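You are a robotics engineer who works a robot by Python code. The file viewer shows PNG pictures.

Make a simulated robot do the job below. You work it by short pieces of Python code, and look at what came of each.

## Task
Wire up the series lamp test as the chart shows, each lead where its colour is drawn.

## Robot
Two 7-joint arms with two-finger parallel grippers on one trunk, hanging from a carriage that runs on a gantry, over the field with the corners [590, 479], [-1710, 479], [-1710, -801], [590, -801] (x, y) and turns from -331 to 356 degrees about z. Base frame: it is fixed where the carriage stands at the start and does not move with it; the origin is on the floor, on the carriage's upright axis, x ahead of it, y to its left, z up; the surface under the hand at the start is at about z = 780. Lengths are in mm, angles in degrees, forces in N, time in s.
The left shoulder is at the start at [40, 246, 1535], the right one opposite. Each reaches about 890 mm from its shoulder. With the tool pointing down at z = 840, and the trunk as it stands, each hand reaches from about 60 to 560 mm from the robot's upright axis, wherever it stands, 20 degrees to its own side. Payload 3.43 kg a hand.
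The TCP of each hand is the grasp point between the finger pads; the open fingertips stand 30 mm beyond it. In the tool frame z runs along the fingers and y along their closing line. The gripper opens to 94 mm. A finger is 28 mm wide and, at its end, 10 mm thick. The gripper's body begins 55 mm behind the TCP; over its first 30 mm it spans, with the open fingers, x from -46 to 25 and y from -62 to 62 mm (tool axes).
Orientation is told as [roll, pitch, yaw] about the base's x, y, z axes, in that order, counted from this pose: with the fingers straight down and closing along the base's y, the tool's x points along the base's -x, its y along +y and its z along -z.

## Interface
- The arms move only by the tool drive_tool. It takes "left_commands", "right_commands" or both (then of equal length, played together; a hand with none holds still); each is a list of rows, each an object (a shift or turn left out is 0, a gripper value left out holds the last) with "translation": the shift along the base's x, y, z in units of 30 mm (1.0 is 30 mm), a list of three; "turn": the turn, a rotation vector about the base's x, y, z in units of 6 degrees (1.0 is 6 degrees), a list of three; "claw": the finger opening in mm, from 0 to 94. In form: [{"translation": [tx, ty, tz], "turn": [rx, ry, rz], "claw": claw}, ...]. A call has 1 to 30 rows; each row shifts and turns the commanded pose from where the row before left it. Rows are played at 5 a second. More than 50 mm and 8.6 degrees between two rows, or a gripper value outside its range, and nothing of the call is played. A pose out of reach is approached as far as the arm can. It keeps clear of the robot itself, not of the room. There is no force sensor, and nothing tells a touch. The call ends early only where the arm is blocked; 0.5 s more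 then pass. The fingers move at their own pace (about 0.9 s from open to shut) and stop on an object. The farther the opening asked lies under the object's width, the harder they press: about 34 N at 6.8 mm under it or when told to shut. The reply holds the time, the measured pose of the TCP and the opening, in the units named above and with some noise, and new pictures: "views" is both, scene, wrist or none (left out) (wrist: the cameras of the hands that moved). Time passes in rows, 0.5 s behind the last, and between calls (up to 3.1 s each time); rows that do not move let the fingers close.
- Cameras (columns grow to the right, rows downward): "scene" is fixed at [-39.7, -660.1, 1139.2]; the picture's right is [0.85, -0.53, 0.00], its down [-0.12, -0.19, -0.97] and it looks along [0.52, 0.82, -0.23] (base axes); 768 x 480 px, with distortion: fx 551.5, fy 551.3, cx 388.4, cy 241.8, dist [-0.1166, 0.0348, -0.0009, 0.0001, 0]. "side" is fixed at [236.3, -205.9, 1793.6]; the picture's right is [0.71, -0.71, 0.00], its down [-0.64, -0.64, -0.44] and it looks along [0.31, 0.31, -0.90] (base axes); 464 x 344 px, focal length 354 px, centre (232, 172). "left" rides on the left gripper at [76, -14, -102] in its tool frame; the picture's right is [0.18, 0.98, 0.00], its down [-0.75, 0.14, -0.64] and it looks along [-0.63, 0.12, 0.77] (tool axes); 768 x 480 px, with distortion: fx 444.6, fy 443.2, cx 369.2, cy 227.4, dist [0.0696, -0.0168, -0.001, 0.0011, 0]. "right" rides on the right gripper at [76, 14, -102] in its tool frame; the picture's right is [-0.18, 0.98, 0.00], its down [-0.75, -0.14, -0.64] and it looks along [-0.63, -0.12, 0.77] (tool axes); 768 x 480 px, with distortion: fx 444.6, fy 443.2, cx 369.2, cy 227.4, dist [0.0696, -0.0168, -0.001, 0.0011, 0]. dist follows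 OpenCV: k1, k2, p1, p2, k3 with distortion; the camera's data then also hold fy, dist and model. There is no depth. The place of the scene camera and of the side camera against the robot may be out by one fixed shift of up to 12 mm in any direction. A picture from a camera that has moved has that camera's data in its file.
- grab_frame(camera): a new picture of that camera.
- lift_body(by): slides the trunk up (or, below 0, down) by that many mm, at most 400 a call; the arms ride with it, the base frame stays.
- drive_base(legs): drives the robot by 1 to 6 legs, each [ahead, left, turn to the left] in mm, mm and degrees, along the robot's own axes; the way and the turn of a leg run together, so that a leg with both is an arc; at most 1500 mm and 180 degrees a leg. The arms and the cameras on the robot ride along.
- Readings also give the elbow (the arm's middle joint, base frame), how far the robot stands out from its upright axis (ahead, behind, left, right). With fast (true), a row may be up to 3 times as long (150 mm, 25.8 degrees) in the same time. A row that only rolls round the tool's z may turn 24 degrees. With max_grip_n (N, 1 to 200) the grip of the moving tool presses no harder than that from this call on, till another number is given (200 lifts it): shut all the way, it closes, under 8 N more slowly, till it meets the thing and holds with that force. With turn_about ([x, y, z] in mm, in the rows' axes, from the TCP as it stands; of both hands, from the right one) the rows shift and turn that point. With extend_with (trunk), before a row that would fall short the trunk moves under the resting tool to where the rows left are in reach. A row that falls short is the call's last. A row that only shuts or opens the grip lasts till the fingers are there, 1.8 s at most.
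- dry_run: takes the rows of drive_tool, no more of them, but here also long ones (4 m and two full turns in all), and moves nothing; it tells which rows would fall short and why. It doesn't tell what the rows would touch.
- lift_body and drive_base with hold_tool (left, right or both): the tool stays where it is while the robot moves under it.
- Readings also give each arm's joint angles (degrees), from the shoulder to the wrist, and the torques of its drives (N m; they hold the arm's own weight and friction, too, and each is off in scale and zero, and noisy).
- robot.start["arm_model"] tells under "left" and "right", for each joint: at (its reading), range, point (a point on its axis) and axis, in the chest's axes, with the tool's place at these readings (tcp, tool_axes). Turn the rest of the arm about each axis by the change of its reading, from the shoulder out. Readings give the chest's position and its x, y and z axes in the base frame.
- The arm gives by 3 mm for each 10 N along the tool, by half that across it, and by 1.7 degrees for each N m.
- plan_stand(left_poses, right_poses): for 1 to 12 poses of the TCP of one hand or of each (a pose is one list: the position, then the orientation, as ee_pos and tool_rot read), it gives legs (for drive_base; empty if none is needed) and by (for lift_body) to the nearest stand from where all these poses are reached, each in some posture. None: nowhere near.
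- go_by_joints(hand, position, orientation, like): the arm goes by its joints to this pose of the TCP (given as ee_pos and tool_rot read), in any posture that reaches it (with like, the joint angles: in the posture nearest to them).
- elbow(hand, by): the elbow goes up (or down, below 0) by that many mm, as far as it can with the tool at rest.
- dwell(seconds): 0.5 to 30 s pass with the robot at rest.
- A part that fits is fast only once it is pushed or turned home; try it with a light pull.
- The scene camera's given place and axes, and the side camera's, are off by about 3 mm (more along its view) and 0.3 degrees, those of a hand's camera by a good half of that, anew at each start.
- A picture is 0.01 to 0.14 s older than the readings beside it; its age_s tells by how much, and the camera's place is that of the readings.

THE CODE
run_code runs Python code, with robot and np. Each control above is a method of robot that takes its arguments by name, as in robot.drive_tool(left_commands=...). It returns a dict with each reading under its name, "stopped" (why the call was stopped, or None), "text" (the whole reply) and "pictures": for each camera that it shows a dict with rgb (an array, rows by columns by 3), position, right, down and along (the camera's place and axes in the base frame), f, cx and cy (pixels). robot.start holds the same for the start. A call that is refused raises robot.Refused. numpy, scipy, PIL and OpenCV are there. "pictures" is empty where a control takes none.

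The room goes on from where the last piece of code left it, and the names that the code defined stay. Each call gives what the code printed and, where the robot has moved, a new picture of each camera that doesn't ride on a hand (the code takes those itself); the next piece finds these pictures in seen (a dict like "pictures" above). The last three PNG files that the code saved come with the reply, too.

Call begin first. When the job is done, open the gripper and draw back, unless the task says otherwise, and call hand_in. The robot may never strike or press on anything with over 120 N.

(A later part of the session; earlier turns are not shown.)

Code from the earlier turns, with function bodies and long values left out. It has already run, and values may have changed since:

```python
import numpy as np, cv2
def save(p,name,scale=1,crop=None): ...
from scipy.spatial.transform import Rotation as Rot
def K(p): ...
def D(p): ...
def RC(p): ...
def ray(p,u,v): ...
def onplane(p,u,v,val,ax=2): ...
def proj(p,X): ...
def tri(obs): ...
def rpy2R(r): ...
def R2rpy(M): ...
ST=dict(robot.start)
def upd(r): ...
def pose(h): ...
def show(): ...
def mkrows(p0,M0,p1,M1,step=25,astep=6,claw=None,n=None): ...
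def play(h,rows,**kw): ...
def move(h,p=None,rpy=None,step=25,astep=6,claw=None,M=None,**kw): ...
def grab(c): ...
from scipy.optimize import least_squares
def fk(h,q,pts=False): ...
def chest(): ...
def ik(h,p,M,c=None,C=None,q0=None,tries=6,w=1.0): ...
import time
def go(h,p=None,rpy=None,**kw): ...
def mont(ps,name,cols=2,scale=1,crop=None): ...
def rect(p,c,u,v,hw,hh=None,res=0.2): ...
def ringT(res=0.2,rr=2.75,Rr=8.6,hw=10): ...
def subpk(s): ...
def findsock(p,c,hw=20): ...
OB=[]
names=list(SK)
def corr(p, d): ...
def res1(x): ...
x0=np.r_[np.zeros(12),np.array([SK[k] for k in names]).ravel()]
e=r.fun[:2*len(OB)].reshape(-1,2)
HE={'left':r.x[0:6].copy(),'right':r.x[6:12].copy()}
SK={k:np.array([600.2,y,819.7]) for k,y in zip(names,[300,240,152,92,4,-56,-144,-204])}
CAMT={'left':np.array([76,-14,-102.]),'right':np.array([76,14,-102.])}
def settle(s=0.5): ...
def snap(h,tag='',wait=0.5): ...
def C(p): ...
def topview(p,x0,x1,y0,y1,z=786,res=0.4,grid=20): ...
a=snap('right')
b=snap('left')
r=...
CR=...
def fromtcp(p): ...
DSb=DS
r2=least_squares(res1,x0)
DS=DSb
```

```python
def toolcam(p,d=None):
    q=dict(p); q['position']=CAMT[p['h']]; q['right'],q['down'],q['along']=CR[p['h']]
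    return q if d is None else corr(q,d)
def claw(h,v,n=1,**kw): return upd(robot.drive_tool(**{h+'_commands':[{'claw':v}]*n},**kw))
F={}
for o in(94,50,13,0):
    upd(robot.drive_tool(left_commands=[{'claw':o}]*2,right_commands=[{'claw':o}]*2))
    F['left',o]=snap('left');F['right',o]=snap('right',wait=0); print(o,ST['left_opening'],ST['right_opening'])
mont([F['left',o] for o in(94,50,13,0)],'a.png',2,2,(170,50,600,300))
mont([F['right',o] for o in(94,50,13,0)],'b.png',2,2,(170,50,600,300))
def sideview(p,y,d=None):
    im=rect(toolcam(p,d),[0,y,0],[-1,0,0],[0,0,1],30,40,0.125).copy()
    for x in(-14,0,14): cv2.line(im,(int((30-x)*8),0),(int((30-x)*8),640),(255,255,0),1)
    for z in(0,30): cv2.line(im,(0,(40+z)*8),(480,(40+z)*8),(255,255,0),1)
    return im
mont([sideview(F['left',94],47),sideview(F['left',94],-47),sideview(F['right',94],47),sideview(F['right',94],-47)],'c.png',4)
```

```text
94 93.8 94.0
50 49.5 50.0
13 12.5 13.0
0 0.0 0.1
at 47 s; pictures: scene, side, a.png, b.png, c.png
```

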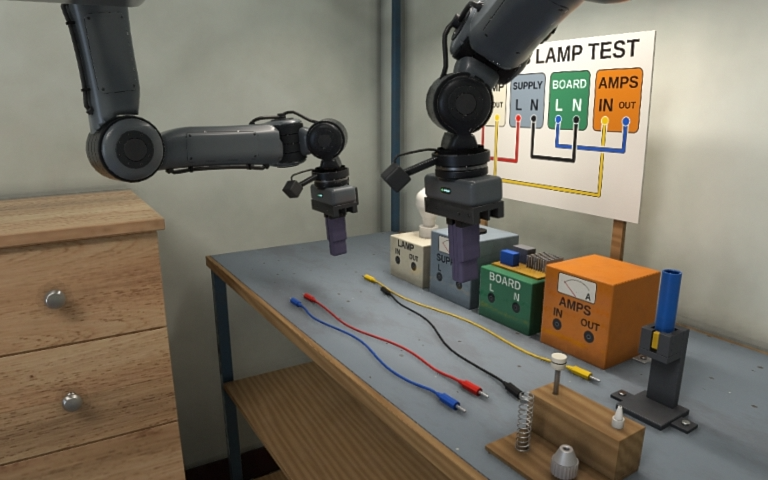

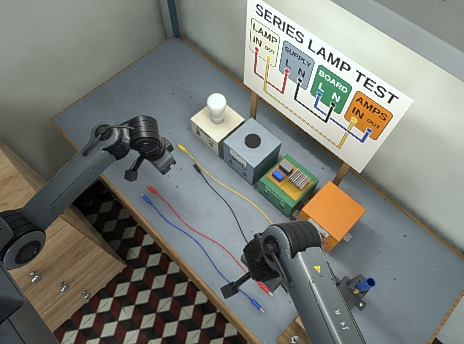

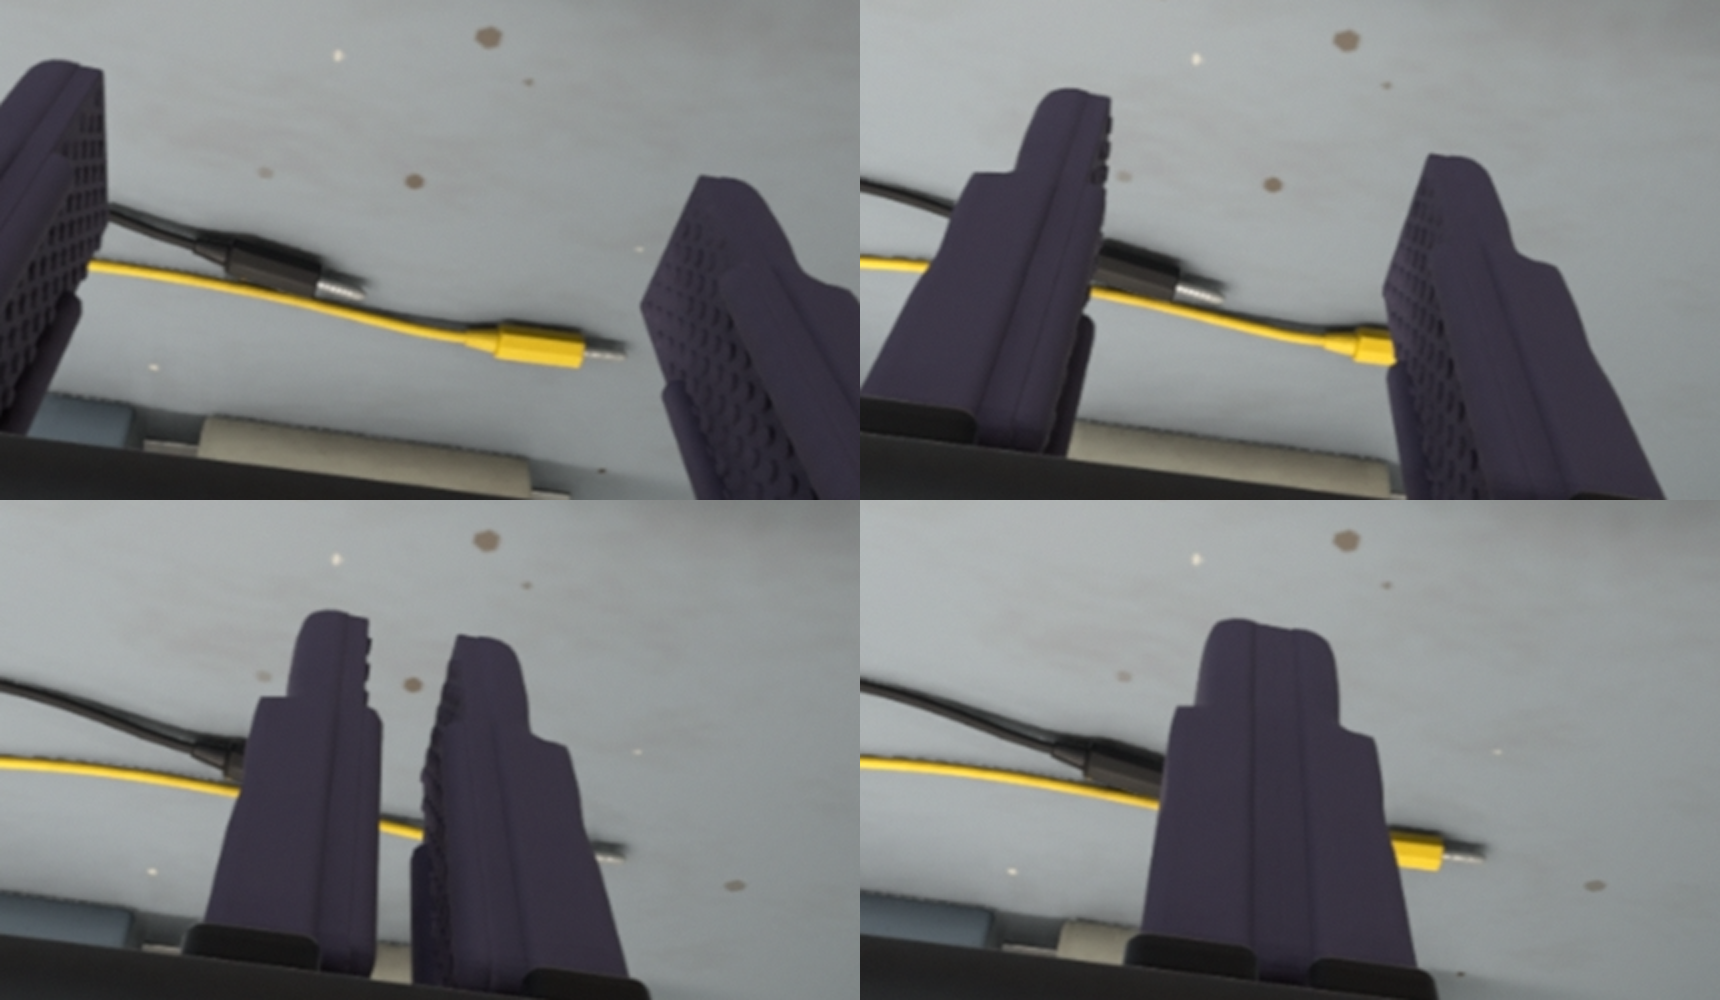

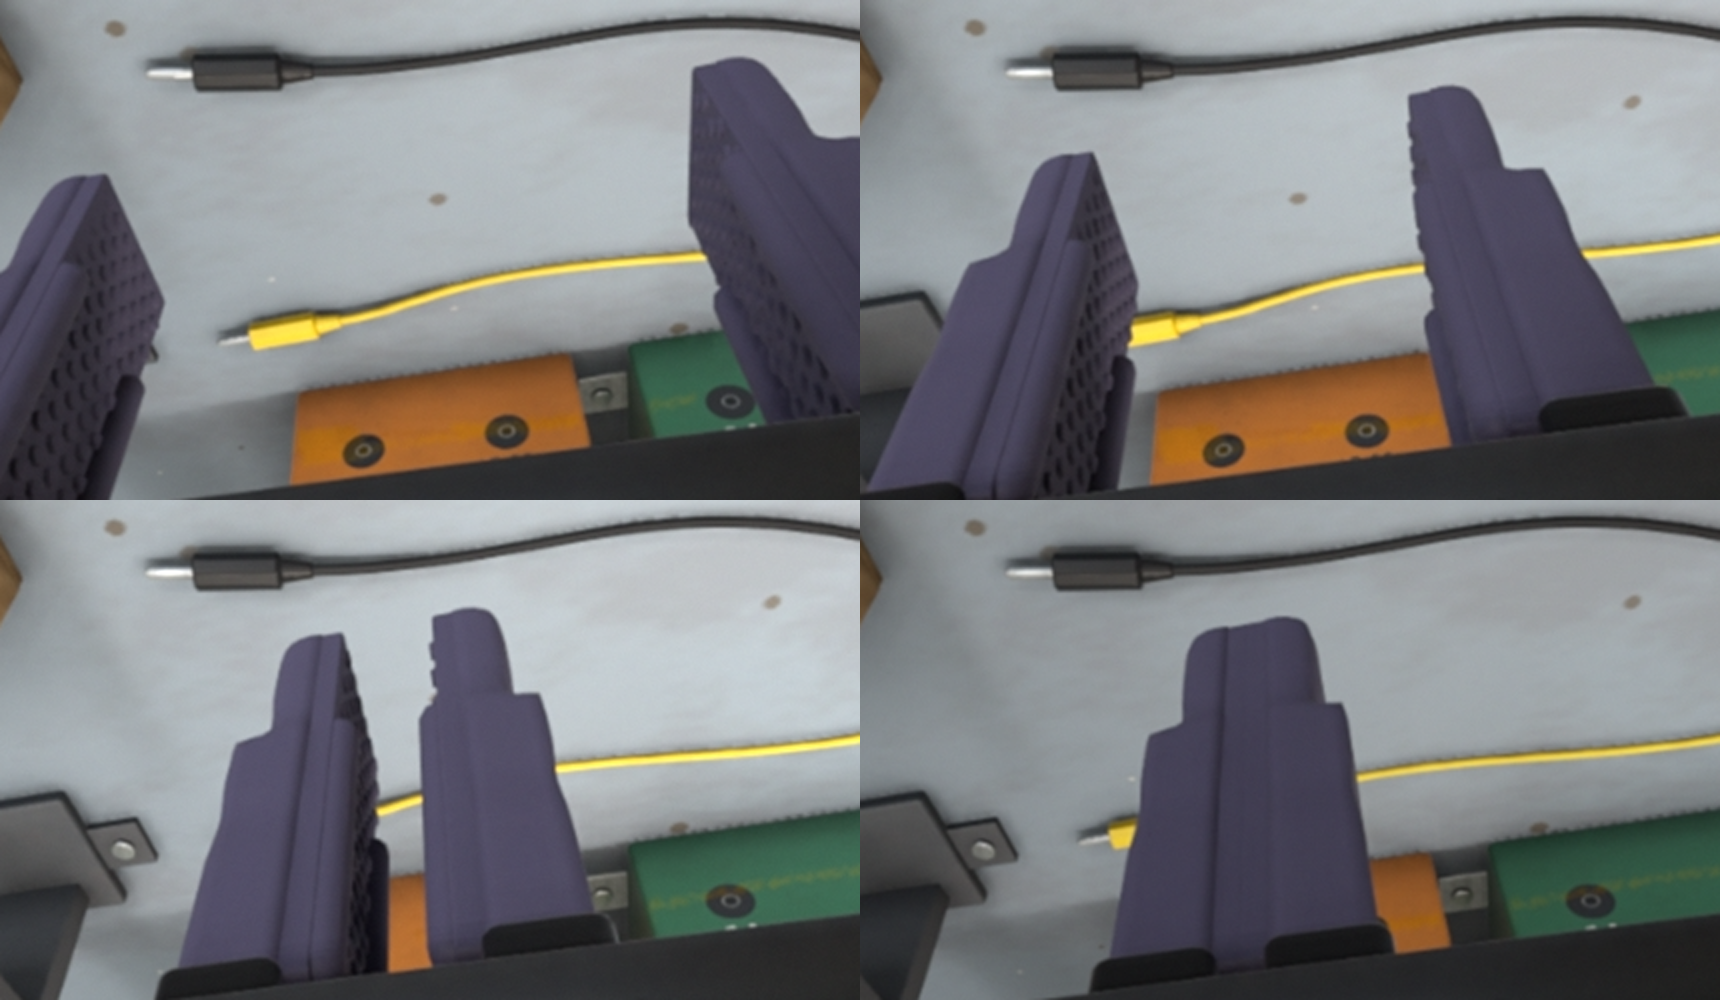

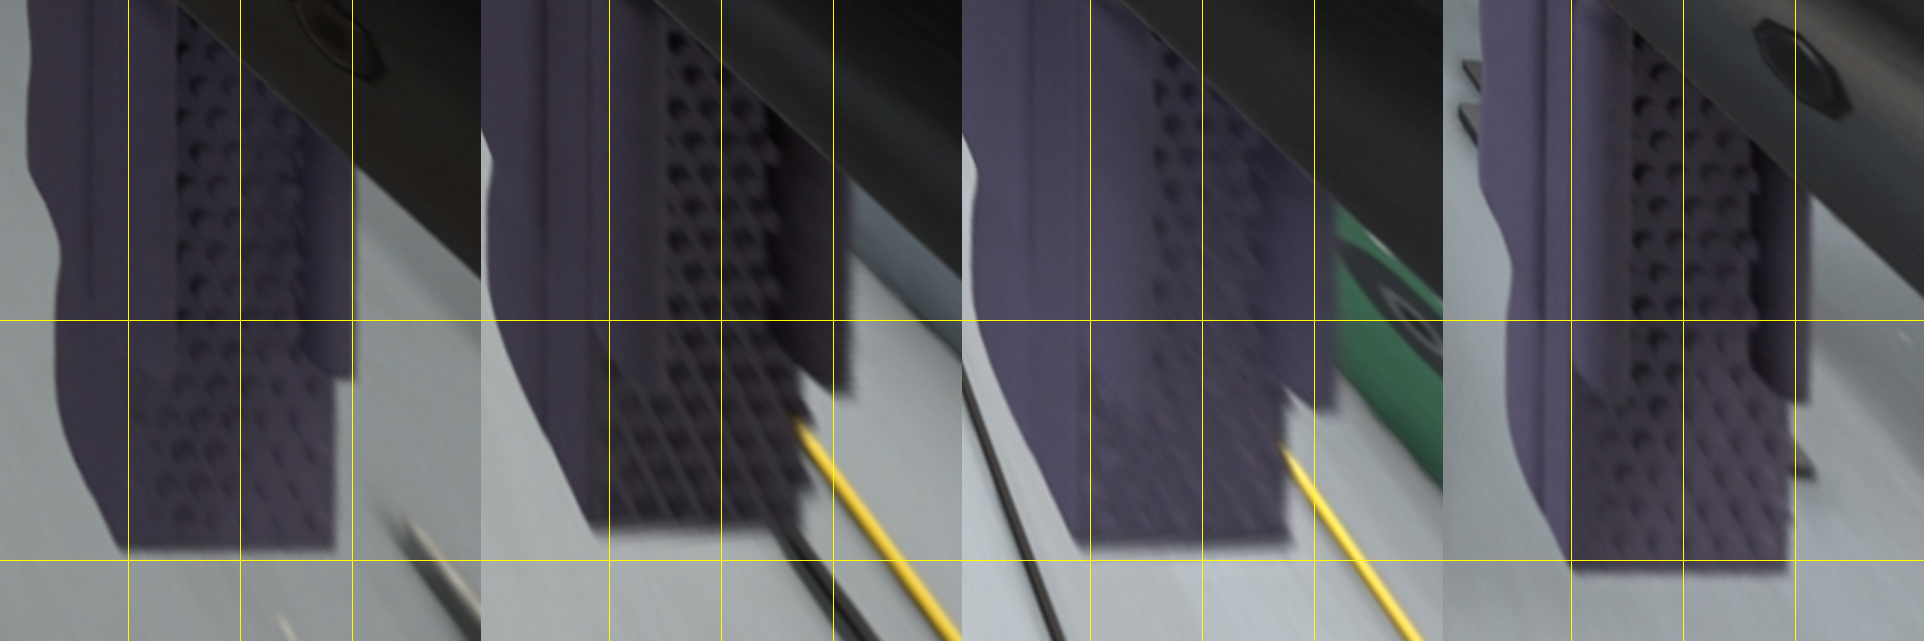

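```python
def mirror_tri(p,uvA,uvB):
    q=toolcam(p); o1,d1=ray(q,*uvA); o2,d2=ray(q,*uvB); m=np.array([1,-1,1.]); o2=o2*m;d2=d2*m
    A=np.zeros((3,3));b=np.zeros(3)
    for o,d in((o1,d1),(o2,d2)):
        M=np.eye(3)-np.outer(d,d);A+=M;b+=M@o
    return np.linalg.solve(A,b)
print(mirror_tri(F['left',0],(676,332),(73,256)),mirror_tri(F['right',0],(660,251),(90,323)))
print(mirror_tri(F['right',0],(744,365),(10,436)))
mont([F['left',0],F['right',0]],'a.png',1)
go('left',[400,130,960],[0,-30,-75]); 
a=snap('left'); save(a,'b.png',2); show()
```

```text
[ 24.73  46.89 -55.28] [ 17.04  51.45 -46.98]
[ 21.09  48.61 -70.44]
STOPPED stopped in row 6 (left hand): the arm was blocked (arm near the robot's body); the commanded pose is now the measured one
["left hand out of reach, approached as far as the arm can: row 6 (row 6: the arm would meet the robot's body; short by 5.0 mm and 3.0 degrees)", "stopped in row 6 (left hand): the arm was blocked (arm near the robot's body); the commanded pose is now the measured one"]
left [420.5, 211.6, 920.2] [-3.7, -12.7, -23.1] 0.0 q [-3.2, -11.1, 17.5, 102.1, -50.1, -87.9, 7.8] elb [47.4, 189.2, 1091.2]
right [403.0, -151.3, 959.0] [0.1, -4.9, -0.2] 0.1 q [57.3, 35.8, -85.3, 102.5, -77.8, -33.2, 152.0] elb [288.5, -416.6, 1272.9]
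t 51.3 chest [0.1, -0.7, 1427.0] [-0.5, 2.4, -0.2]
at 51 s; pictures: scene, side, a.png, b.png
```

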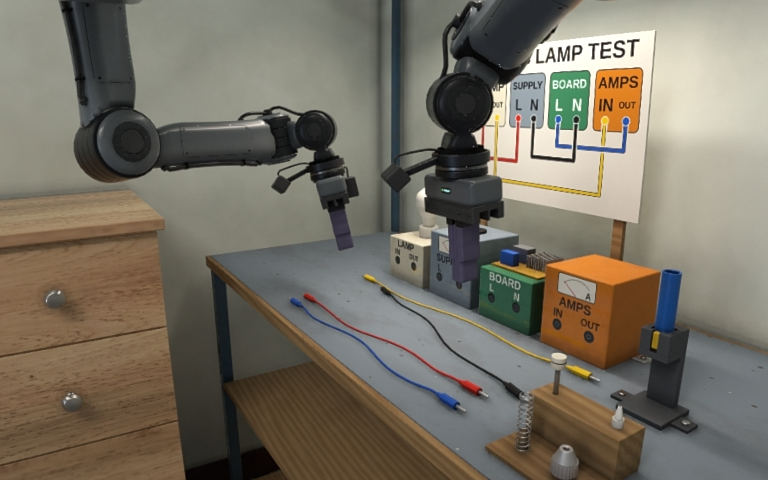

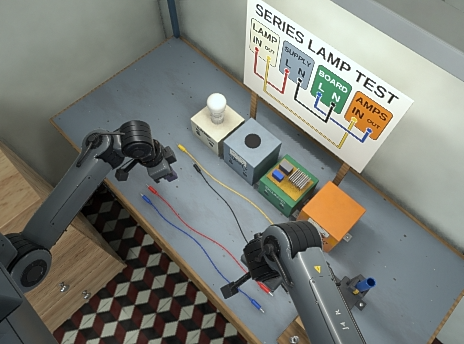

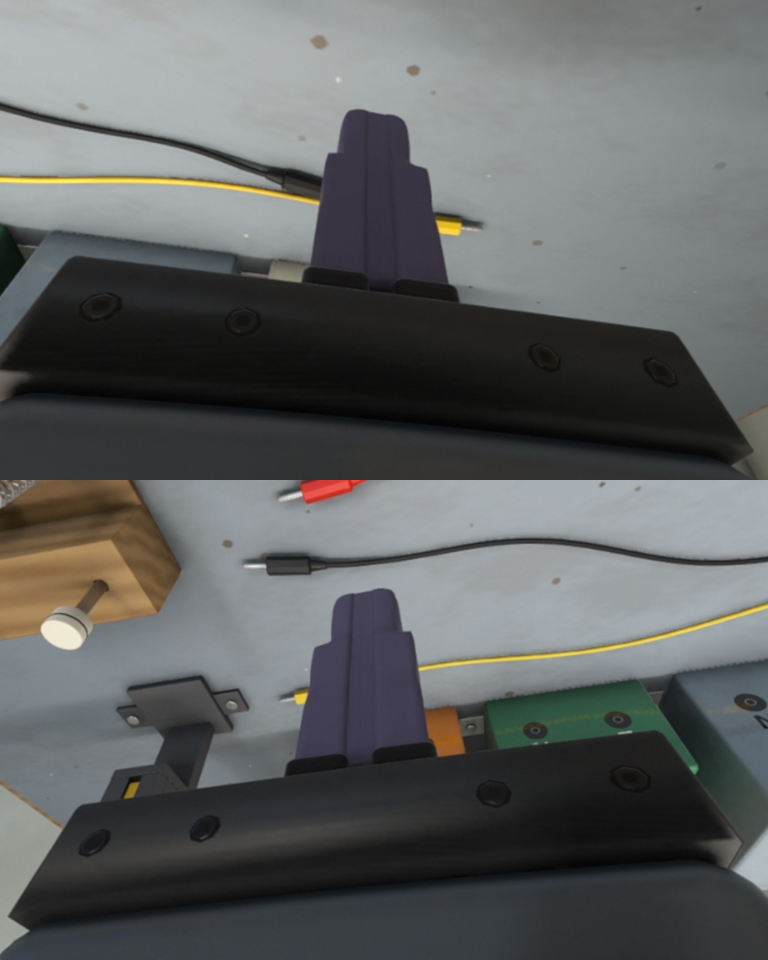

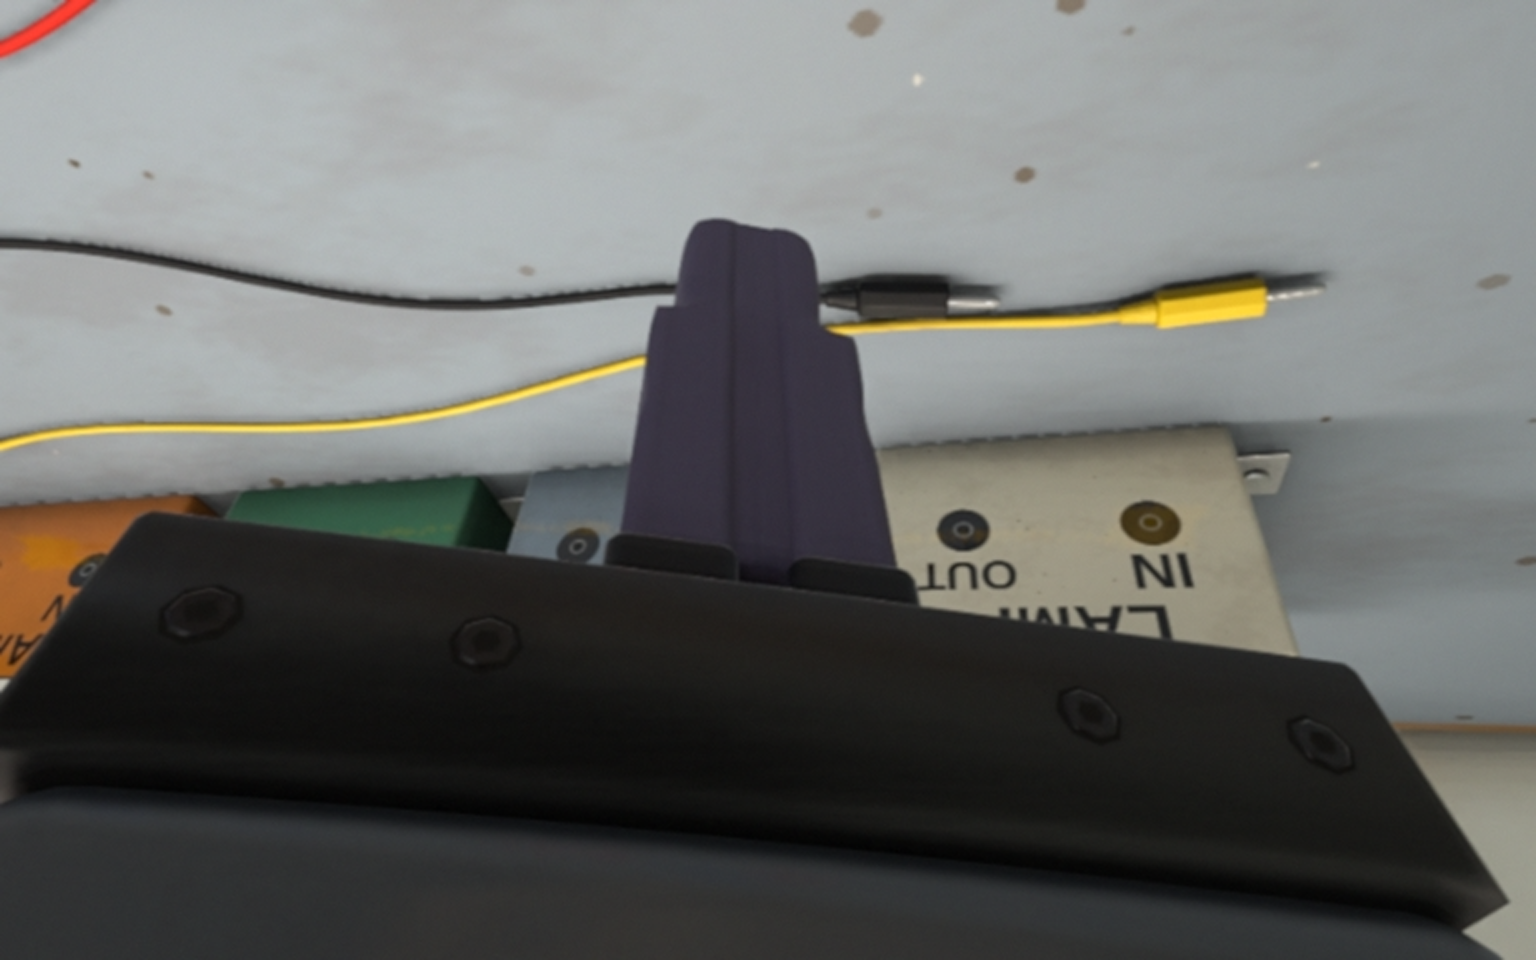

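```python
def pathrows(h,wps,step=25,astep=6):
    p0,M0=pose(h); rows=[]
    for p,r in wps:
        p1=p0 if p is None else np.array(p,float); M1=M0 if r is None else (r if np.ndim(r)==2 else rpy2R(r))
        rows+=mkrows(p0,M0,p1,M1,step,astep); p0,M0=p1,M1
    return rows
def dry(h,wps):
    r=robot.dry_run(**{h+'_commands':pathrows(h,wps,step=1000,astep=45)}); return r['text']
print(dry('left',[([450,230,900],[0,-20,0]),([480,200,880],[0,-20,80]),([480,220,815],[0,-20,80]),([480,220,870],[0,-20,80]),([530,92,850],[0,-20,0]),([570,92,845],[0,-20,0])]))
print(dry('right',[([440,-180,900],[0,-20,0]),([440,-180,880],[0,-20,-95]),([440,-200,815],[0,-20,-95]),([440,-180,880],[0,-20,-95]),([530,-56,850],[0,-20,0]),([570,-56,845],[0,-20,0])]))
print(dry('right',[([440,-150,900],[0,-20,0]),([500,-60,860],[0,-30,70])]))
```

```text
every row is in reach
every row is in reach
every row is in reach
at 51 s; pictures: scene, side
```

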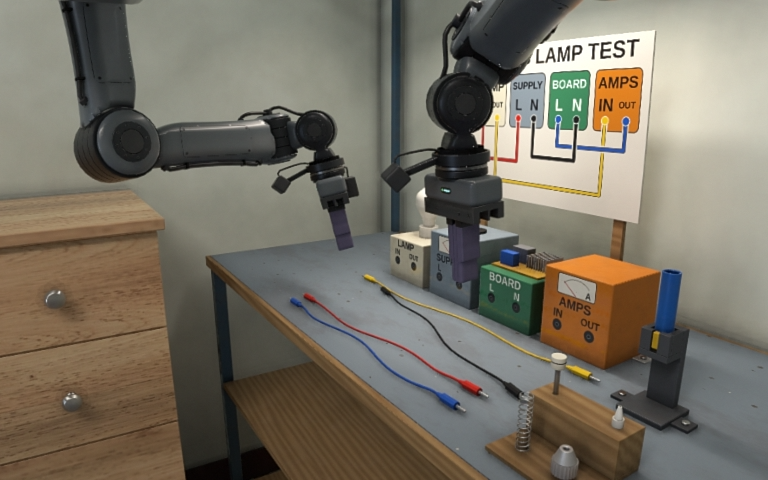

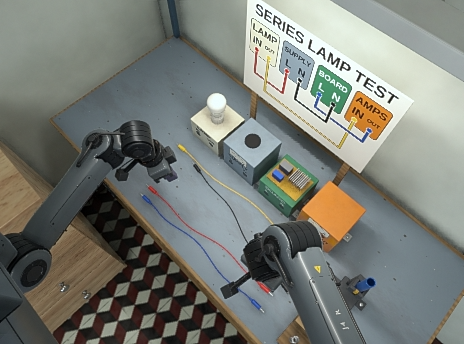

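```python
CMD={h:list(pose(h)) for h in('left','right')}
def run(h,wps,step=25,astep=6,claw=None,check=True,**kw):
    p0,M0=CMD[h]; rows=[]; big=[]
    for p,r in wps:
        p1=p0 if p is None else np.array(p,float); M1=M0 if r is None else (r if np.ndim(r)==2 else rpy2R(r))
        rows+=mkrows(p0,M0,p1,M1,step,astep,claw); big+=mkrows(p0,M0,p1,M1,1000,45); p0,M0=p1,M1
    if check:
        t=robot.dry_run(**{h+'_commands':big})['text']
        if 'every row is in reach' not in t: print('DRY',t); raise RuntimeError('not reachable')
    for i in range(0,len(rows),30):
        r=upd(robot.drive_tool(**{h+'_commands':rows[i:i+30]},**kw))
        ls=[l for l in r['text'].split('\n') if 'reach' in l or 'block' in l or 'short' in l]
        if ls or r.get('stopped'):
            print(ls); CMD[h]=list(pose(h)); raise RuntimeError('stopped')
    CMD[h]=[p0,M0]; return r
def snap(h,tag='',wait=0.5):
    if wait: settle(wait)
    p=dict(grab(h)); p['h']=h; p['tcp'],p['M']=pose(h); p['open']=ST[h+'_opening']; p['tag']=tag; p['cmd']=list(CMD[h]); p['q']=ST[h+'_joint angles']; p['chest']=chest(); p['i']=len(DS); DS.append(p); return p
def rep(p):
    print(p['i'],p['h'],'tcp-cmd',p['tcp']-p['cmd'][0],Rot.from_matrix(p['M']@p['cmd'][1].T).as_rotvec(degrees=True),'cam-cmd',p['position']-p['cmd'][1]@CAMT[p['h']]-p['cmd'][0],p['q'])
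upd(robot.drive_tool(left_commands=[{'claw':94}],right_commands=[{'claw':94}]))
n1=len(DS)
for p,r in [([460,230,900],[0,-20,0]),([490,200,880],[0,-20,45]),([490,170,880],[0,-20,85]),([480,200,860],[0,-5,90]),([490,130,880],[0,-35,60]),([500,130,900],[0,-10,80])]:
    run('left',[(p,r)]); rep(snap('left'))
mont(DS[n1:],'a.png',2,1,(0,0,768,300))
n2=len(DS)
for p,r in [([450,-150,900],[0,-20,0]),([490,-120,880],[0,-20,-45]),([480,-110,880],[0,-20,-85]),([460,-150,860],[0,-5,-90]),([490,-80,880],[0,-35,-60]),([460,-150,900],[0,-15,-90])]:
    run('right',[(p,r)]); rep(snap('right'))
mont(DS[n2:],'b.png',2,1,(0,0,768,300))
```

```text
31 left tcp-cmd [-0.6  0.8  1.2] [ 0.09 -0.1   0.03] cam-cmd [ 0.4   0.   -0.56] [-4.3, 11.0, -6.9, 99.2, -23.3, -72.1, 33.1]
32 left tcp-cmd [ 0.9 -0.4  0.8] [-0.07 -0.07  0.17] cam-cmd [ 1.87 -0.93  0.44] [10.1, 14.1, -33.4, 85.4, 15.7, -81.5, 62.2]
33 left tcp-cmd [ 0.1 -1.6  1. ] [-0.02 -0.19 -0.07] cam-cmd [ 1.42 -1.68  1.54] [20.5, 7.4, -43.0, 71.5, 35.9, -94.0, 86.9]
34 left tcp-cmd [ 1.  -0.5  0.9] [-0.1   0.3   0.13] cam-cmd [ 1.4  -1.2   1.91] [11.3, 0.3, -16.6, 75.6, 30.5, -87.7, 75.8]
35 left tcp-cmd [ 0.7 -0.6 -1.3] [ 0.01 -0.19  0.29] cam-cmd [ 1.66 -1.62 -0.56] [28.3, 11.1, -69.7, 70.7, 35.9, -91.5, 85.7]
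36 left tcp-cmd [ 0.6 -0.7 -0.4] [-0.02 -0.1  -0.02] cam-cmd [ 0.39 -0.52  0.75] [18.6, 1.4, -33.4, 74.1, 34.0, -93.3, 77.3]
37 right tcp-cmd [ 0.3 -1.6 -2.7] [-0.09  0.1  -0.23] cam-cmd [-1.3  -1.1  -2.16] [52.1, 36.2, -90.6, 95.5, -50.4, -46.8, 132.2]
38 right tcp-cmd [-0.2 -0.3 -1.2] [ 0.08  0.21 -0.23] cam-cmd [ 0.87  0.83 -0.56] [37.5, 15.2, -59.9, 69.8, -67.3, -68.9, 161.2]
39 right tcp-cmd [ 0.3 -0.2 -0.1] [-0.1  -0.01  0.  ] cam-cmd [ 0.82  1.18 -1.06] [23.4, 2.8, -33.4, 67.0, -39.9, -95.3, 154.4]
40 right tcp-cmd [-0.4 -0.7 -1.8] [-0.1  -0.2  -0.08] cam-cmd [-0.4  -0.7  -0.39] [12.0, 3.7, -15.0, 76.4, -40.7, -87.5, 144.6]
41 right tcp-cmd [ 2.3 -0.1 -0.5] [-0.13 -0.17 -0.04] cam-cmd [ 1.56  0.42 -0.16] [32.8, 5.5, -61.4, 64.5, -33.6, -92.4, 145.9]
42 right tcp-cmd [ 1.7  0.1 -0.6] [-0.1   0.1   0.17] cam-cmd [1.9  1.59 0.25] [13.6, 4.5, -22.5, 81.5, -31.0, -99.4, 141.5]
at 79 s; pictures: scene, side, a.png, b.png
```

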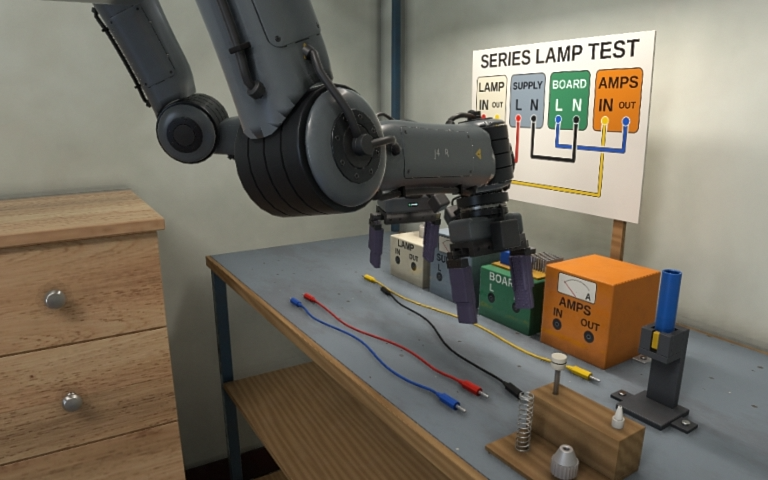

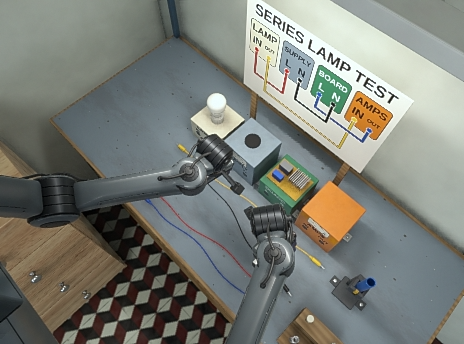

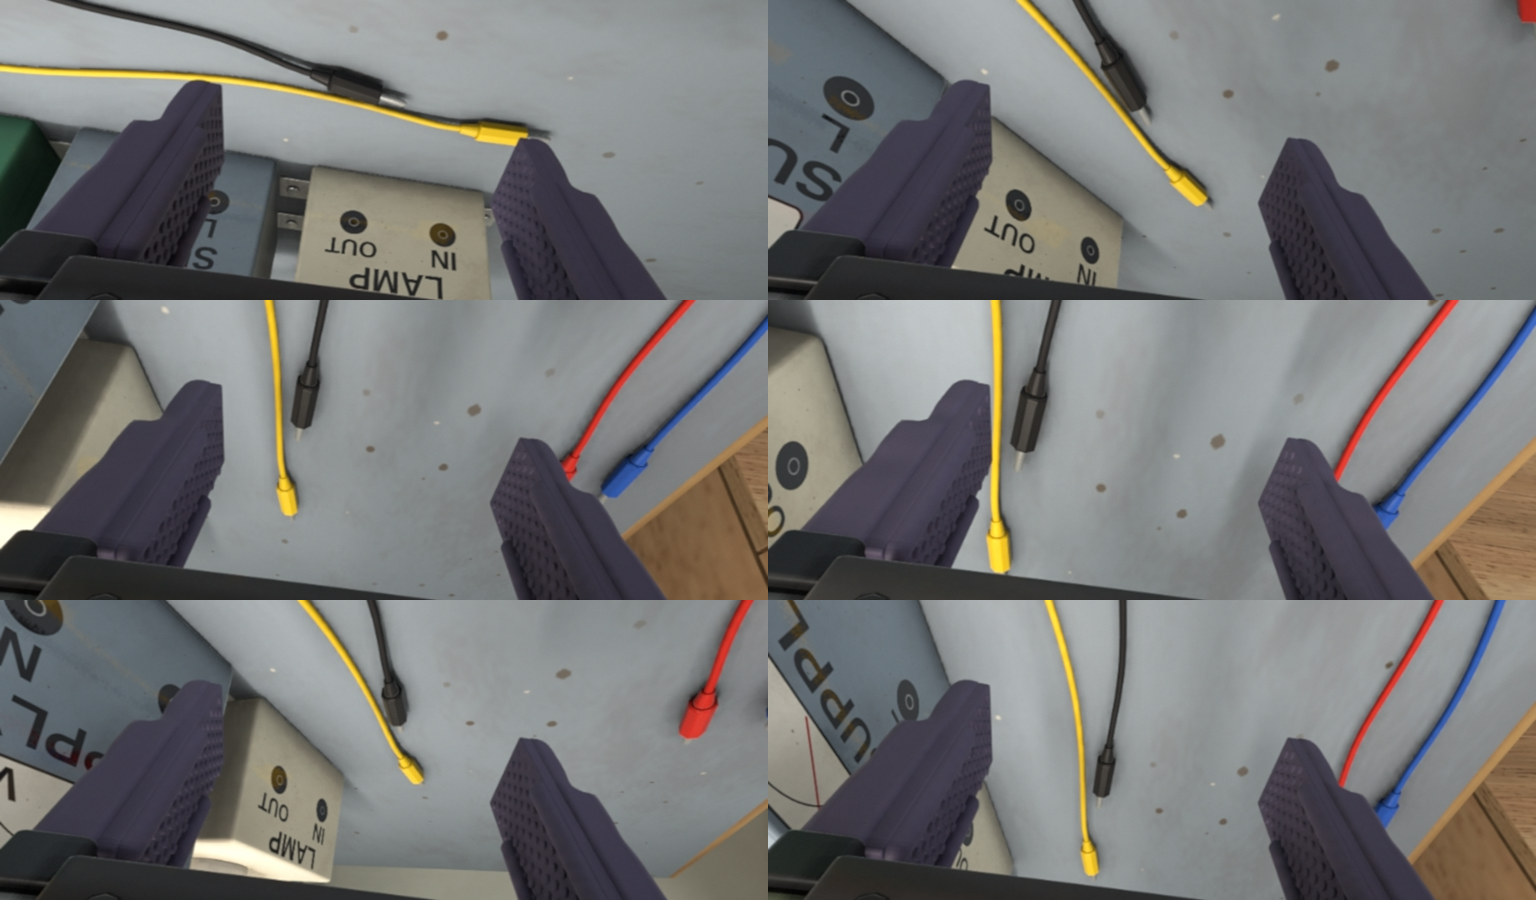

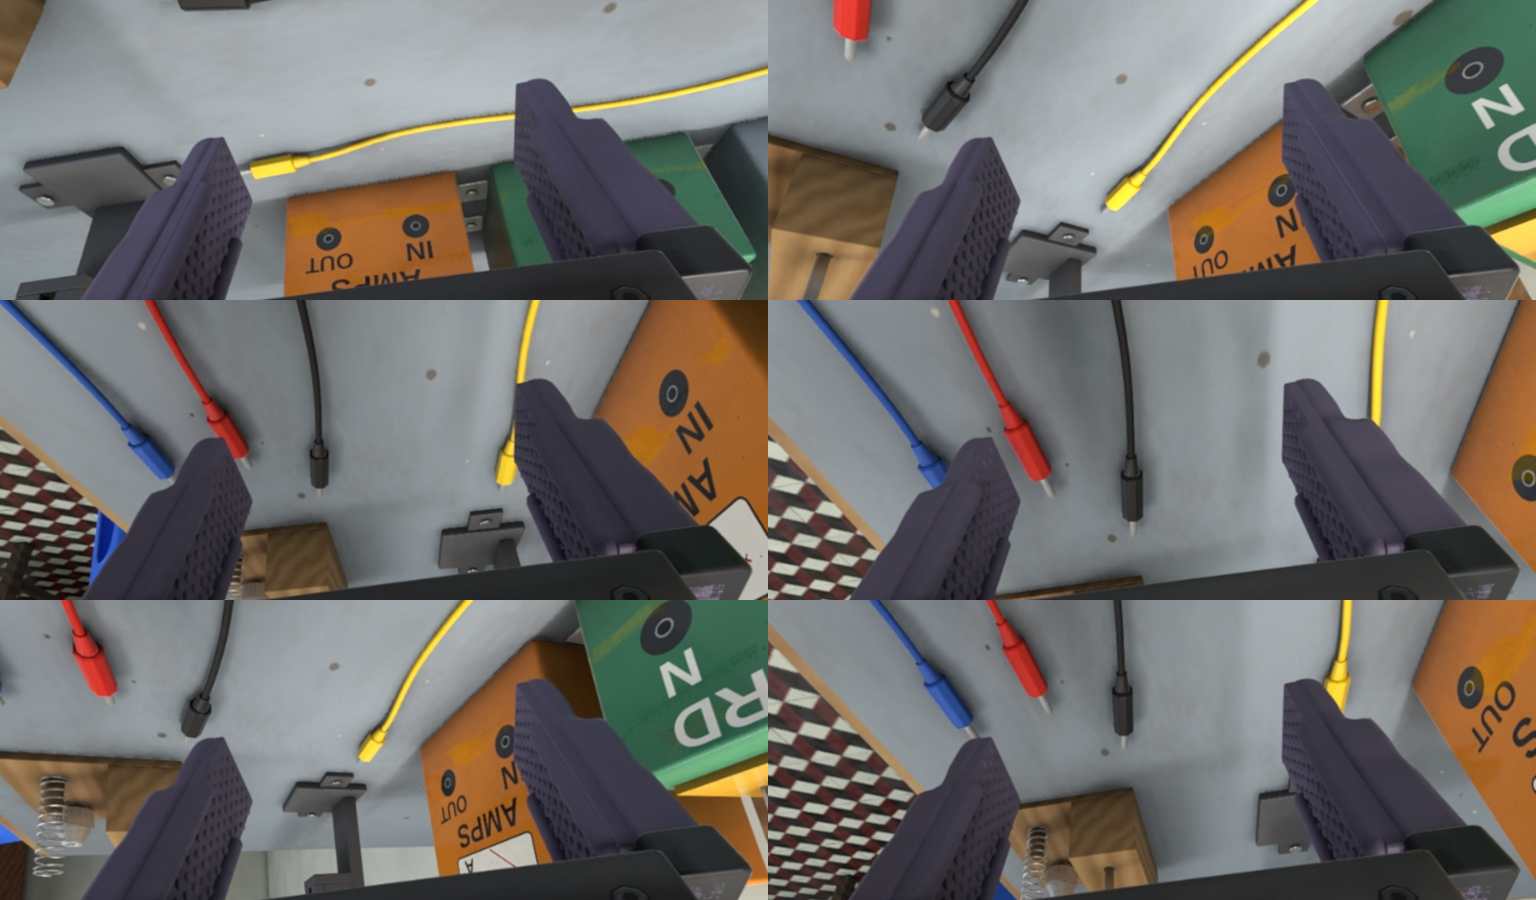

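```python
def avgcam(p,w=(1,1,0)):
    # tool pose estimate from the readings
    h=p['h']; Mc=RC(p).T@CR[h]; pc=np.array(p['position'])-Mc@CAMT[h]
    ps=[p['tcp'],pc];Ms=[p['M'],Mc];ws=list(w[:2])
    if 'cmd' in p and w[2]: ps.append(p['cmd'][0]);Ms.append(p['cmd'][1]);ws.append(w[2])
    return np.average(ps,0,ws),Rot.from_matrix(Ms).mean(ws).as_matrix()
def camfrom(p,t,M,he):
    q=dict(p); q['position']=t+M@CAMT[p['h']]; q['right'],q['down'],q['along']=CR[p['h']]@M.T; return corr(q,he)
SP={'s1':([487,263,780],-1,2.2),'s2':([442,273,780],-1,2.6),'s3':([437,226,780],-1,3),'s4':([453,238,780],1,1.2),'s5':([578,191,780],1,1.5),'s6':([509,-155,780],-1,2.6),'s7':([426,-244,780],-1,2.6),'s9':([534,-226,780],1,1.2),'s10':([564,-157,780],1,1.2),'s11':([417,-189,780],-1,1.1)}
def findspeck(p,c,sg,rad,hw=9):
    c=np.array(c,float); cc=(c-p['position'])@RC(p).T
    if cc[2]<50 or abs(cc[0]/cc[2])>0.85 or abs(cc[1]/cc[2])>0.6: return None
    uv=proj(p,c)[0]
    if not(12<uv[0]<756 and 10<uv[1]<290): return None
    im=rect(p,c,[1,0,0],[0,1,0],hw+2*rad,res=0.25); g=im.astype(np.float32)[...,2]
    n=int(2*rad/.25); a=np.arange(-n,n+1)*.25; T=sg*cv2.GaussianBlur((np.hypot(*np.meshgrid(a,a))<rad).astype(np.float32),(0,0),2)
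    s=cv2.matchTemplate(g,T,cv2.TM_CCOEFF_NORMED); i,j,v=subpk(s)
    X=c+np.array([(i-(s.shape[1]-1)/2)*.25,(j-(s.shape[0]-1)/2)*.25,0])
    pt=rect(p,X,[1,0,0],[0,1,0],2*rad+1,res=0.25).astype(float); border=np.r_[pt[0],pt[-1],pt[:,0],pt[:,-1]]
    if border.mean()<95 or border.std(0).max()>9: return None
    return X,v
OB=[];tiles=[]
use=[i for i,p in enumerate(DS) if not(24<=i<=29)]
for i in use:
    p=camfrom(DS[i],*avgcam(DS[i]),np.zeros(6))
    for k,c in SK.items():
        f=findsock(p,c)
        if f and f[1]>0.85 and f[2]>0.7: OB.append((i,k,proj(p,f[0])[0]))
    for k,(c,sg,rad) in SP.items():
        f=findspeck(p,c,sg,rad)
        if f and f[1]>0.75: OB.append((i,k,proj(p,f[0])[0])); print(i,k,f[0][:2],round(float(f[1]),2),end=' | ')
print(len(OB))
def BA(w,sig_t=0.6,sig_r=0.1):
    ids=sorted(set(o[0] for o in OB)); T0={i:avgcam(DS[i],w) for i in ids}; pn=names+list(SP)
    byi={i:[o for o in OB if o[0]==i] for i in ids}
    def unpack(x):
        P={k:x[12+3*j:15+3*j] for j,k in enumerate(names)}; o=12+24; tz=x[o];o+=1
        for j,k in enumerate(SP): P[k]=np.r_[x[o+2*j:o+2*j+2],tz]
        o+=2*len(SP); return P,x[o:].reshape(-1,6)
    def f(x):
        P,E=unpack(x); out=[]
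        for e,i in zip(E,ids):
            t,M=T0[i]; cam=camfrom(DS[i],t+e[3:],Rot.from_rotvec(e[:3],degrees=True).as_matrix()@M,x[0:6] if DS[i]['h']=='left' else x[6:12])
            out.append((proj(cam,[P[o[1]] for o in byi[i]])-np.array([o[2] for o in byi[i]])).ravel()/0.25)
        return np.r_[np.concatenate(out),(E/np.array([sig_r]*3+[sig_t]*3)).ravel(),x[0:3]/.2,x[3:6]/2,x[6:9]/.2,x[9:12]/2]
    x0=np.r_[np.zeros(12),np.array([SK[k] for k in names]).ravel(),780,np.array([SP[k][0][:2] for k in SP]).ravel(),np.zeros(6*len(ids))]
    r=least_squares(f,x0,loss='soft_l1',f_scale=2.0,max_nfev=12); P,E=unpack(r.x)
    print(w,'cost',r.cost,'HE',r.x[:6],r.x[6:12],'Estd',E.std(0),'px',(r.fun[:2*len(OB)]*.25).std())
    return r,P,E,ids,T0
t0=time.time();B1=BA((1,1,0));print(time.time()-t0)
for k,v in B1[1].items(): print(k,v)
```

```text
0 s5 [580.65 190.29] 0.94 | 1 s6 [ 509.75 -155.92] 0.97 | 1 s9 [ 534.47 -226.96] 0.97 | 1 s10 [ 564.41 -157.9 ] 0.97 | 2 s5 [581.34 189.26] 0.92 | 3 s5 [580.05 189.23] 0.94 | 4 s5 [581.41 190.01] 0.95 | 5 s5 [582.16 189.71] 0.94 | 6 s5 [579.53 188.63] 0.95 | 7 s5 [581.45 189.47] 0.96 | 8 s1 [486.97 262.23] 0.96 | 8 s5 [580.07 188.97] 0.95 | 9 s5 [580.61 188.82] 0.96 | 10 s1 [487.91 263.01] 0.96 | 10 s5 [581.53 189.28] 0.97 | 12 s9 [ 535.06 -225.86] 0.91 | 12 s10 [ 564.75 -157.26] 0.94 | 13 s9 [ 536.48 -225.43] 0.91 | 13 s10 [ 566.39 -156.37] 0.96 | 14 s9 [ 536.14 -226.87] 0.92 | 14 s10 [ 566.05 -157.69] 0.95 | 15 s9 [ 535.93 -224.43] 0.93 | 15 s10 [ 565.58 -155.63] 0.95 | 16 s10 [ 566.86 -156.08] 0.95 | 17 s5 [577.64 186.87] 0.96 | 17 s10 [ 565.97 -155.9 ] 0.94 | 18 s5 [576.71 184.2 ] 0.93 | 19 s5 [578.3  185.56] 0.96 | 20 s6 [ 509.35 -154.72] 0.96 | 20 s7 [ 426.8  -243.83] 0.97 | 20 s9 [ 533.94 -225.55] 0.96 | 20 s10 [ 563.85 -156.62]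 0.97 | 20 s11 [ 417.08 -189.04] 0.96 | 21 s1 [486.2  263.27] 0.96 | 21 s2 [441.17 272.88] 0.96 | 21 s3 [436.43 225.22] 0.94 | 21 s4 [453.19 236.61] 0.97 | 21 s5 [579.33 190.04] 0.96 | 22 s1 [486.21 263.29] 0.96 | 22 s2 [441.17 272.9 ] 0.96 | 22 s3 [436.43 225.25] 0.94 | 22 s4 [453.19 236.66] 0.97 | 22 s5 [579.29 190.09] 0.96 | 23 s6 [ 508.85 -154.57] 0.97 | 23 s7 [ 426.22 -243.77] 0.97 | 23 s9 [ 533.43 -225.46] 0.96 | 23 s10 [ 563.48 -156.44] 0.95 | 23 s11 [ 416.48 -188.95] 0.95 | 30 s1 [487.32 263.88] 0.96 | 30 s4 [454.12 237.1 ] 0.97 | 30 s10 [ 566.48 -156.25] 0.77 | 31 s1 [487.1  263.39] 0.96 | 31 s5 [580.69 189.87] 0.96 | 32 s1 [488.14 261.57] 0.96 | 32 s2 [443.04 271.16] 0.96 | 32 s4 [455.18 234.92] 0.95 | 32 s5 [581.6  188.34] 0.93 | 33 s1 [488.7 262.4] 0.96 | 33 s2 [443.47 272.08] 0.95 | 33 s3 [438.72 224.18] 0.94 | 33 s4 [455.51 235.64] 0.96 | 34 s1 [488.72 262.59] 0.95 | 34 s2 [443.47 272.25] 0.95 | 34 s3 [438.77 224.36] 0.94 | 34 s4 [455.48 235.82] 0.94 | 35 s1 [487.72 261.01] 0.96 | 35 s2 [442.83 270.59] 0.96 | 35 s3 [438.13 223.02] 0.94 | 35 s4 [454.82 234.48] 0.97 | 35 s5 [580.57 187.9 ] 0.94 | 36 s1 [488.38 262.42] 0.96 | 36 s2 [443.13 272.04] 0.95 | 36 s3 [438.33 224.27] 0.93 | 36 s4 [455.21 235.65] 0.98 | 37 s6 [ 508.88 -154.93] 0.97 | 37 s9 [ 533.55 -225.41] 0.96 | 37 s10 [ 563.21 -156.77] 0.96 | 38 s6 [ 511.48 -153.77] 0.97 | 38 s7 [ 428.95 -242.44] 0.97 | 38 s9 [ 535.78 -223.99] 0.93 | 38 s10 [ 565.83 -155.42] 0.95 | 39 s6 [ 512.31 -153.17] 0.97 | 39 s7 [ 429.8  -241.31] 0.96 | 39 s9 [ 536.84 -223.42] 0.92 | 39 s10 [ 566.86 -154.98] 0.91 | 40 s7 [ 429.26 -242.  ] 0.96 | 40 s10 [ 566.19 -155.64] 0.89 | 40 s11 [ 419.59 -187.75] 0.94 | 41 s6 [ 512.16 -152.61] 0.97 | 41 s7 [ 429.8  -241.13] 0.95 | 41 s9 [ 536.49 -222.69] 0.9 | 41 s10 [ 566.41 -154.21] 0.93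 | 42 s7 [ 429.49 -243.  ] 0.96 | 42 s11 [ 419.74 -188.47] 0.95 | 177
(1, 1, 0) cost 370.80855624119397 HE [-0.23 -0.02 -0.07  0.35  0.15  0.3 ] [-0.01  0.15 -0.35 -0.36  0.07 -1.17] Estd [0.12 0.18 0.11 0.24 0.28 0.19] px 0.3728401832093339
21.30838418006897
LI [600.45 300.17 820.46]
LO [600.44 240.25 820.45]
SL [600.81 152.26 820.04]
SN [600.47  92.34 820.03]
BL [600.32   4.42 819.88]
BN [599.88 -56.15 819.87]
AI [ 599.59 -143.63  819.63]
AO [ 599.77 -203.46  819.33]
s1 [487.03 263.64 778.32]
s2 [441.61 273.43 778.32]
s3 [436.82 225.42 778.32]
s4 [453.81 236.61 778.32]
s5 [580.87 189.32 778.32]
s6 [ 510.84 -154.95  778.32]
s7 [ 426.27 -244.27  778.32]
s9 [ 534.88 -226.47  778.32]
s10 [ 565.77 -157.14  778.32]
s11 [ 416.93 -189.    778.32]
at 79 s; pictures: none, as the robot has not moved
```

```python
r,P,E,ids,T0=B1
order=[o for i in ids for o in OB if o[0]==i]; e=r.fun[:2*len(OB)].reshape(-1,2)*.25
for o,ee in zip(order,e):
    if np.abs(ee).max()>0.6: print(o[0],o[1],o[2],ee)
for e_,i in zip(E,ids):
    p=DS[i]
    if 'cmd' in p:
        t=T0[i][0]+e_[3:]; print(i,p['h'],'true-cmd',t-p['cmd'][0],'true-tcp',t-p['tcp'],'E',e_)
```

```text
2 LI [395.34 192.84] [ 0.12 -0.68]
2 LO [282.63 175.52] [ 0.2  -0.86]
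2 s5 [192.97  67.59] [-0.18 -0.94]
3 s5 [220.44  14.82] [-0.94 -0.09]
6 s5 [482.95 119.4 ] [-0.94  0.12]
8 s5 [478.49 125.75] [-0.65  0.27]
9 s5 [646.54 152.81] [-1.66  0.15]
16 BL [433.93 176.67] [ 1.59 -0.06]
17 BN [327.4  197.29] [-0.87 -0.06]
17 s5 [666.42 164.95] [-1.25  0.11]
18 s5 [614.71  78.79] [-1.11  0.19]
19 s5 [609.54 104.32] [-1.13  0.05]
21 s5 [246.42 233.15] [-0.36  0.63]
22 s5 [246.46 233.09] [-0.38  0.63]
23 BN [534.86 250.19] [-0.63 -0.17]
30 s4 [458.29  39.6 ] [-0.7  -0.19]
32 s5 [216.12  71.14] [-0.94 -0.31]
34 LO [ 25.42 165.77] [1.14 0.03]
34 s4 [408.32 155.78] [-0.21 -0.62]
35 s5 [272.44  69.57] [-0.85 -0.63]
36 SL [141.08 101.55] [0.72 0.  ]
38 BN [704.12  69.87] [-1.21 -0.02]
40 s7 [343.68 237.72] [-1.36  0.16]
40 s10 [643.75  33.28] [-2.18  0.75]
40 s11 [298.59 164.29] [-1.21  0.12]
41 AO [447.35 182.49] [-0.72  0.03]
41 s6 [333.97  66.16] [-0.89 -0.07]
41 s7 [161.7  134.81] [-2.18 -0.3 ]
41 s9 [338.6  135.28] [-1.38  0.17]
41 s10 [427.01  81.09] [-1.23  0.33]
31 left true-cmd [-0.01  0.32  0.31] true-tcp [ 0.59 -0.48 -0.89] E [-0.16  0.03 -0.05  0.06 -0.23 -0.09]
32 left true-cmd [ 0.85 -0.16  0.66] true-tcp [-0.05  0.24 -0.14] E [ 0.25  0.22  0.14 -0.5   0.48  0.03]
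33 left true-cmd [ 0.48 -1.46  1.48] true-tcp [0.38 0.14 0.48] E [ 0.05  0.25  0.12 -0.39  0.18  0.21]
34 left true-cmd [ 0.38 -0.09  1.27] true-tcp [-0.62  0.41  0.37] E [ 0.08  0.39  0.19 -0.53  0.76 -0.17]
35 left true-cmd [ 0.6  -0.8  -0.63] true-tcp [-0.1  -0.2   0.67] E [ 0.11 -0.03  0.16 -0.4   0.2   0.21]
36 left true-cmd [ 0.17 -0.16  0.12] true-tcp [-0.43  0.54  0.52] E [ 0.12  0.18  0.03 -0.37  0.36 -0.14]
37 right true-cmd [-0.42 -1.35 -2.36] true-tcp [-0.72  0.25  0.34] E [ 0.13 -0.15  0.02  0.15  0.23  0.14]
38 right true-cmd [-0.5   0.42 -0.7 ] true-tcp [-0.3   0.72  0.5 ] E [-0.07  0.22 -0.05 -0.64  0.18  0.32]
39 right true-cmd [-0.1   0.19 -0.27] true-tcp [-0.4   0.39 -0.17] E [-0.14  0.48 -0.13 -0.62 -0.23  0.2 ]
40 right true-cmd [-0.65 -1.09 -0.9 ] true-tcp [-0.25 -0.39  0.9 ] E [-0.1   0.21  0.07 -0.4  -0.3   0.13]
41 right true-cmd [ 1.36 -0.35  0.06] true-tcp [-0.94 -0.25  0.56] E [-0.15  0.27  0.03 -0.52 -0.36  0.04]
42 right true-cmd [ 1.17  0.58 -0.19] true-tcp [-0.53  0.48  0.41] E [-0.01  0.59 -0.21 -0.45 -0.18 -0.15]
at 79 s; pictures: none, as the robot has not moved
```

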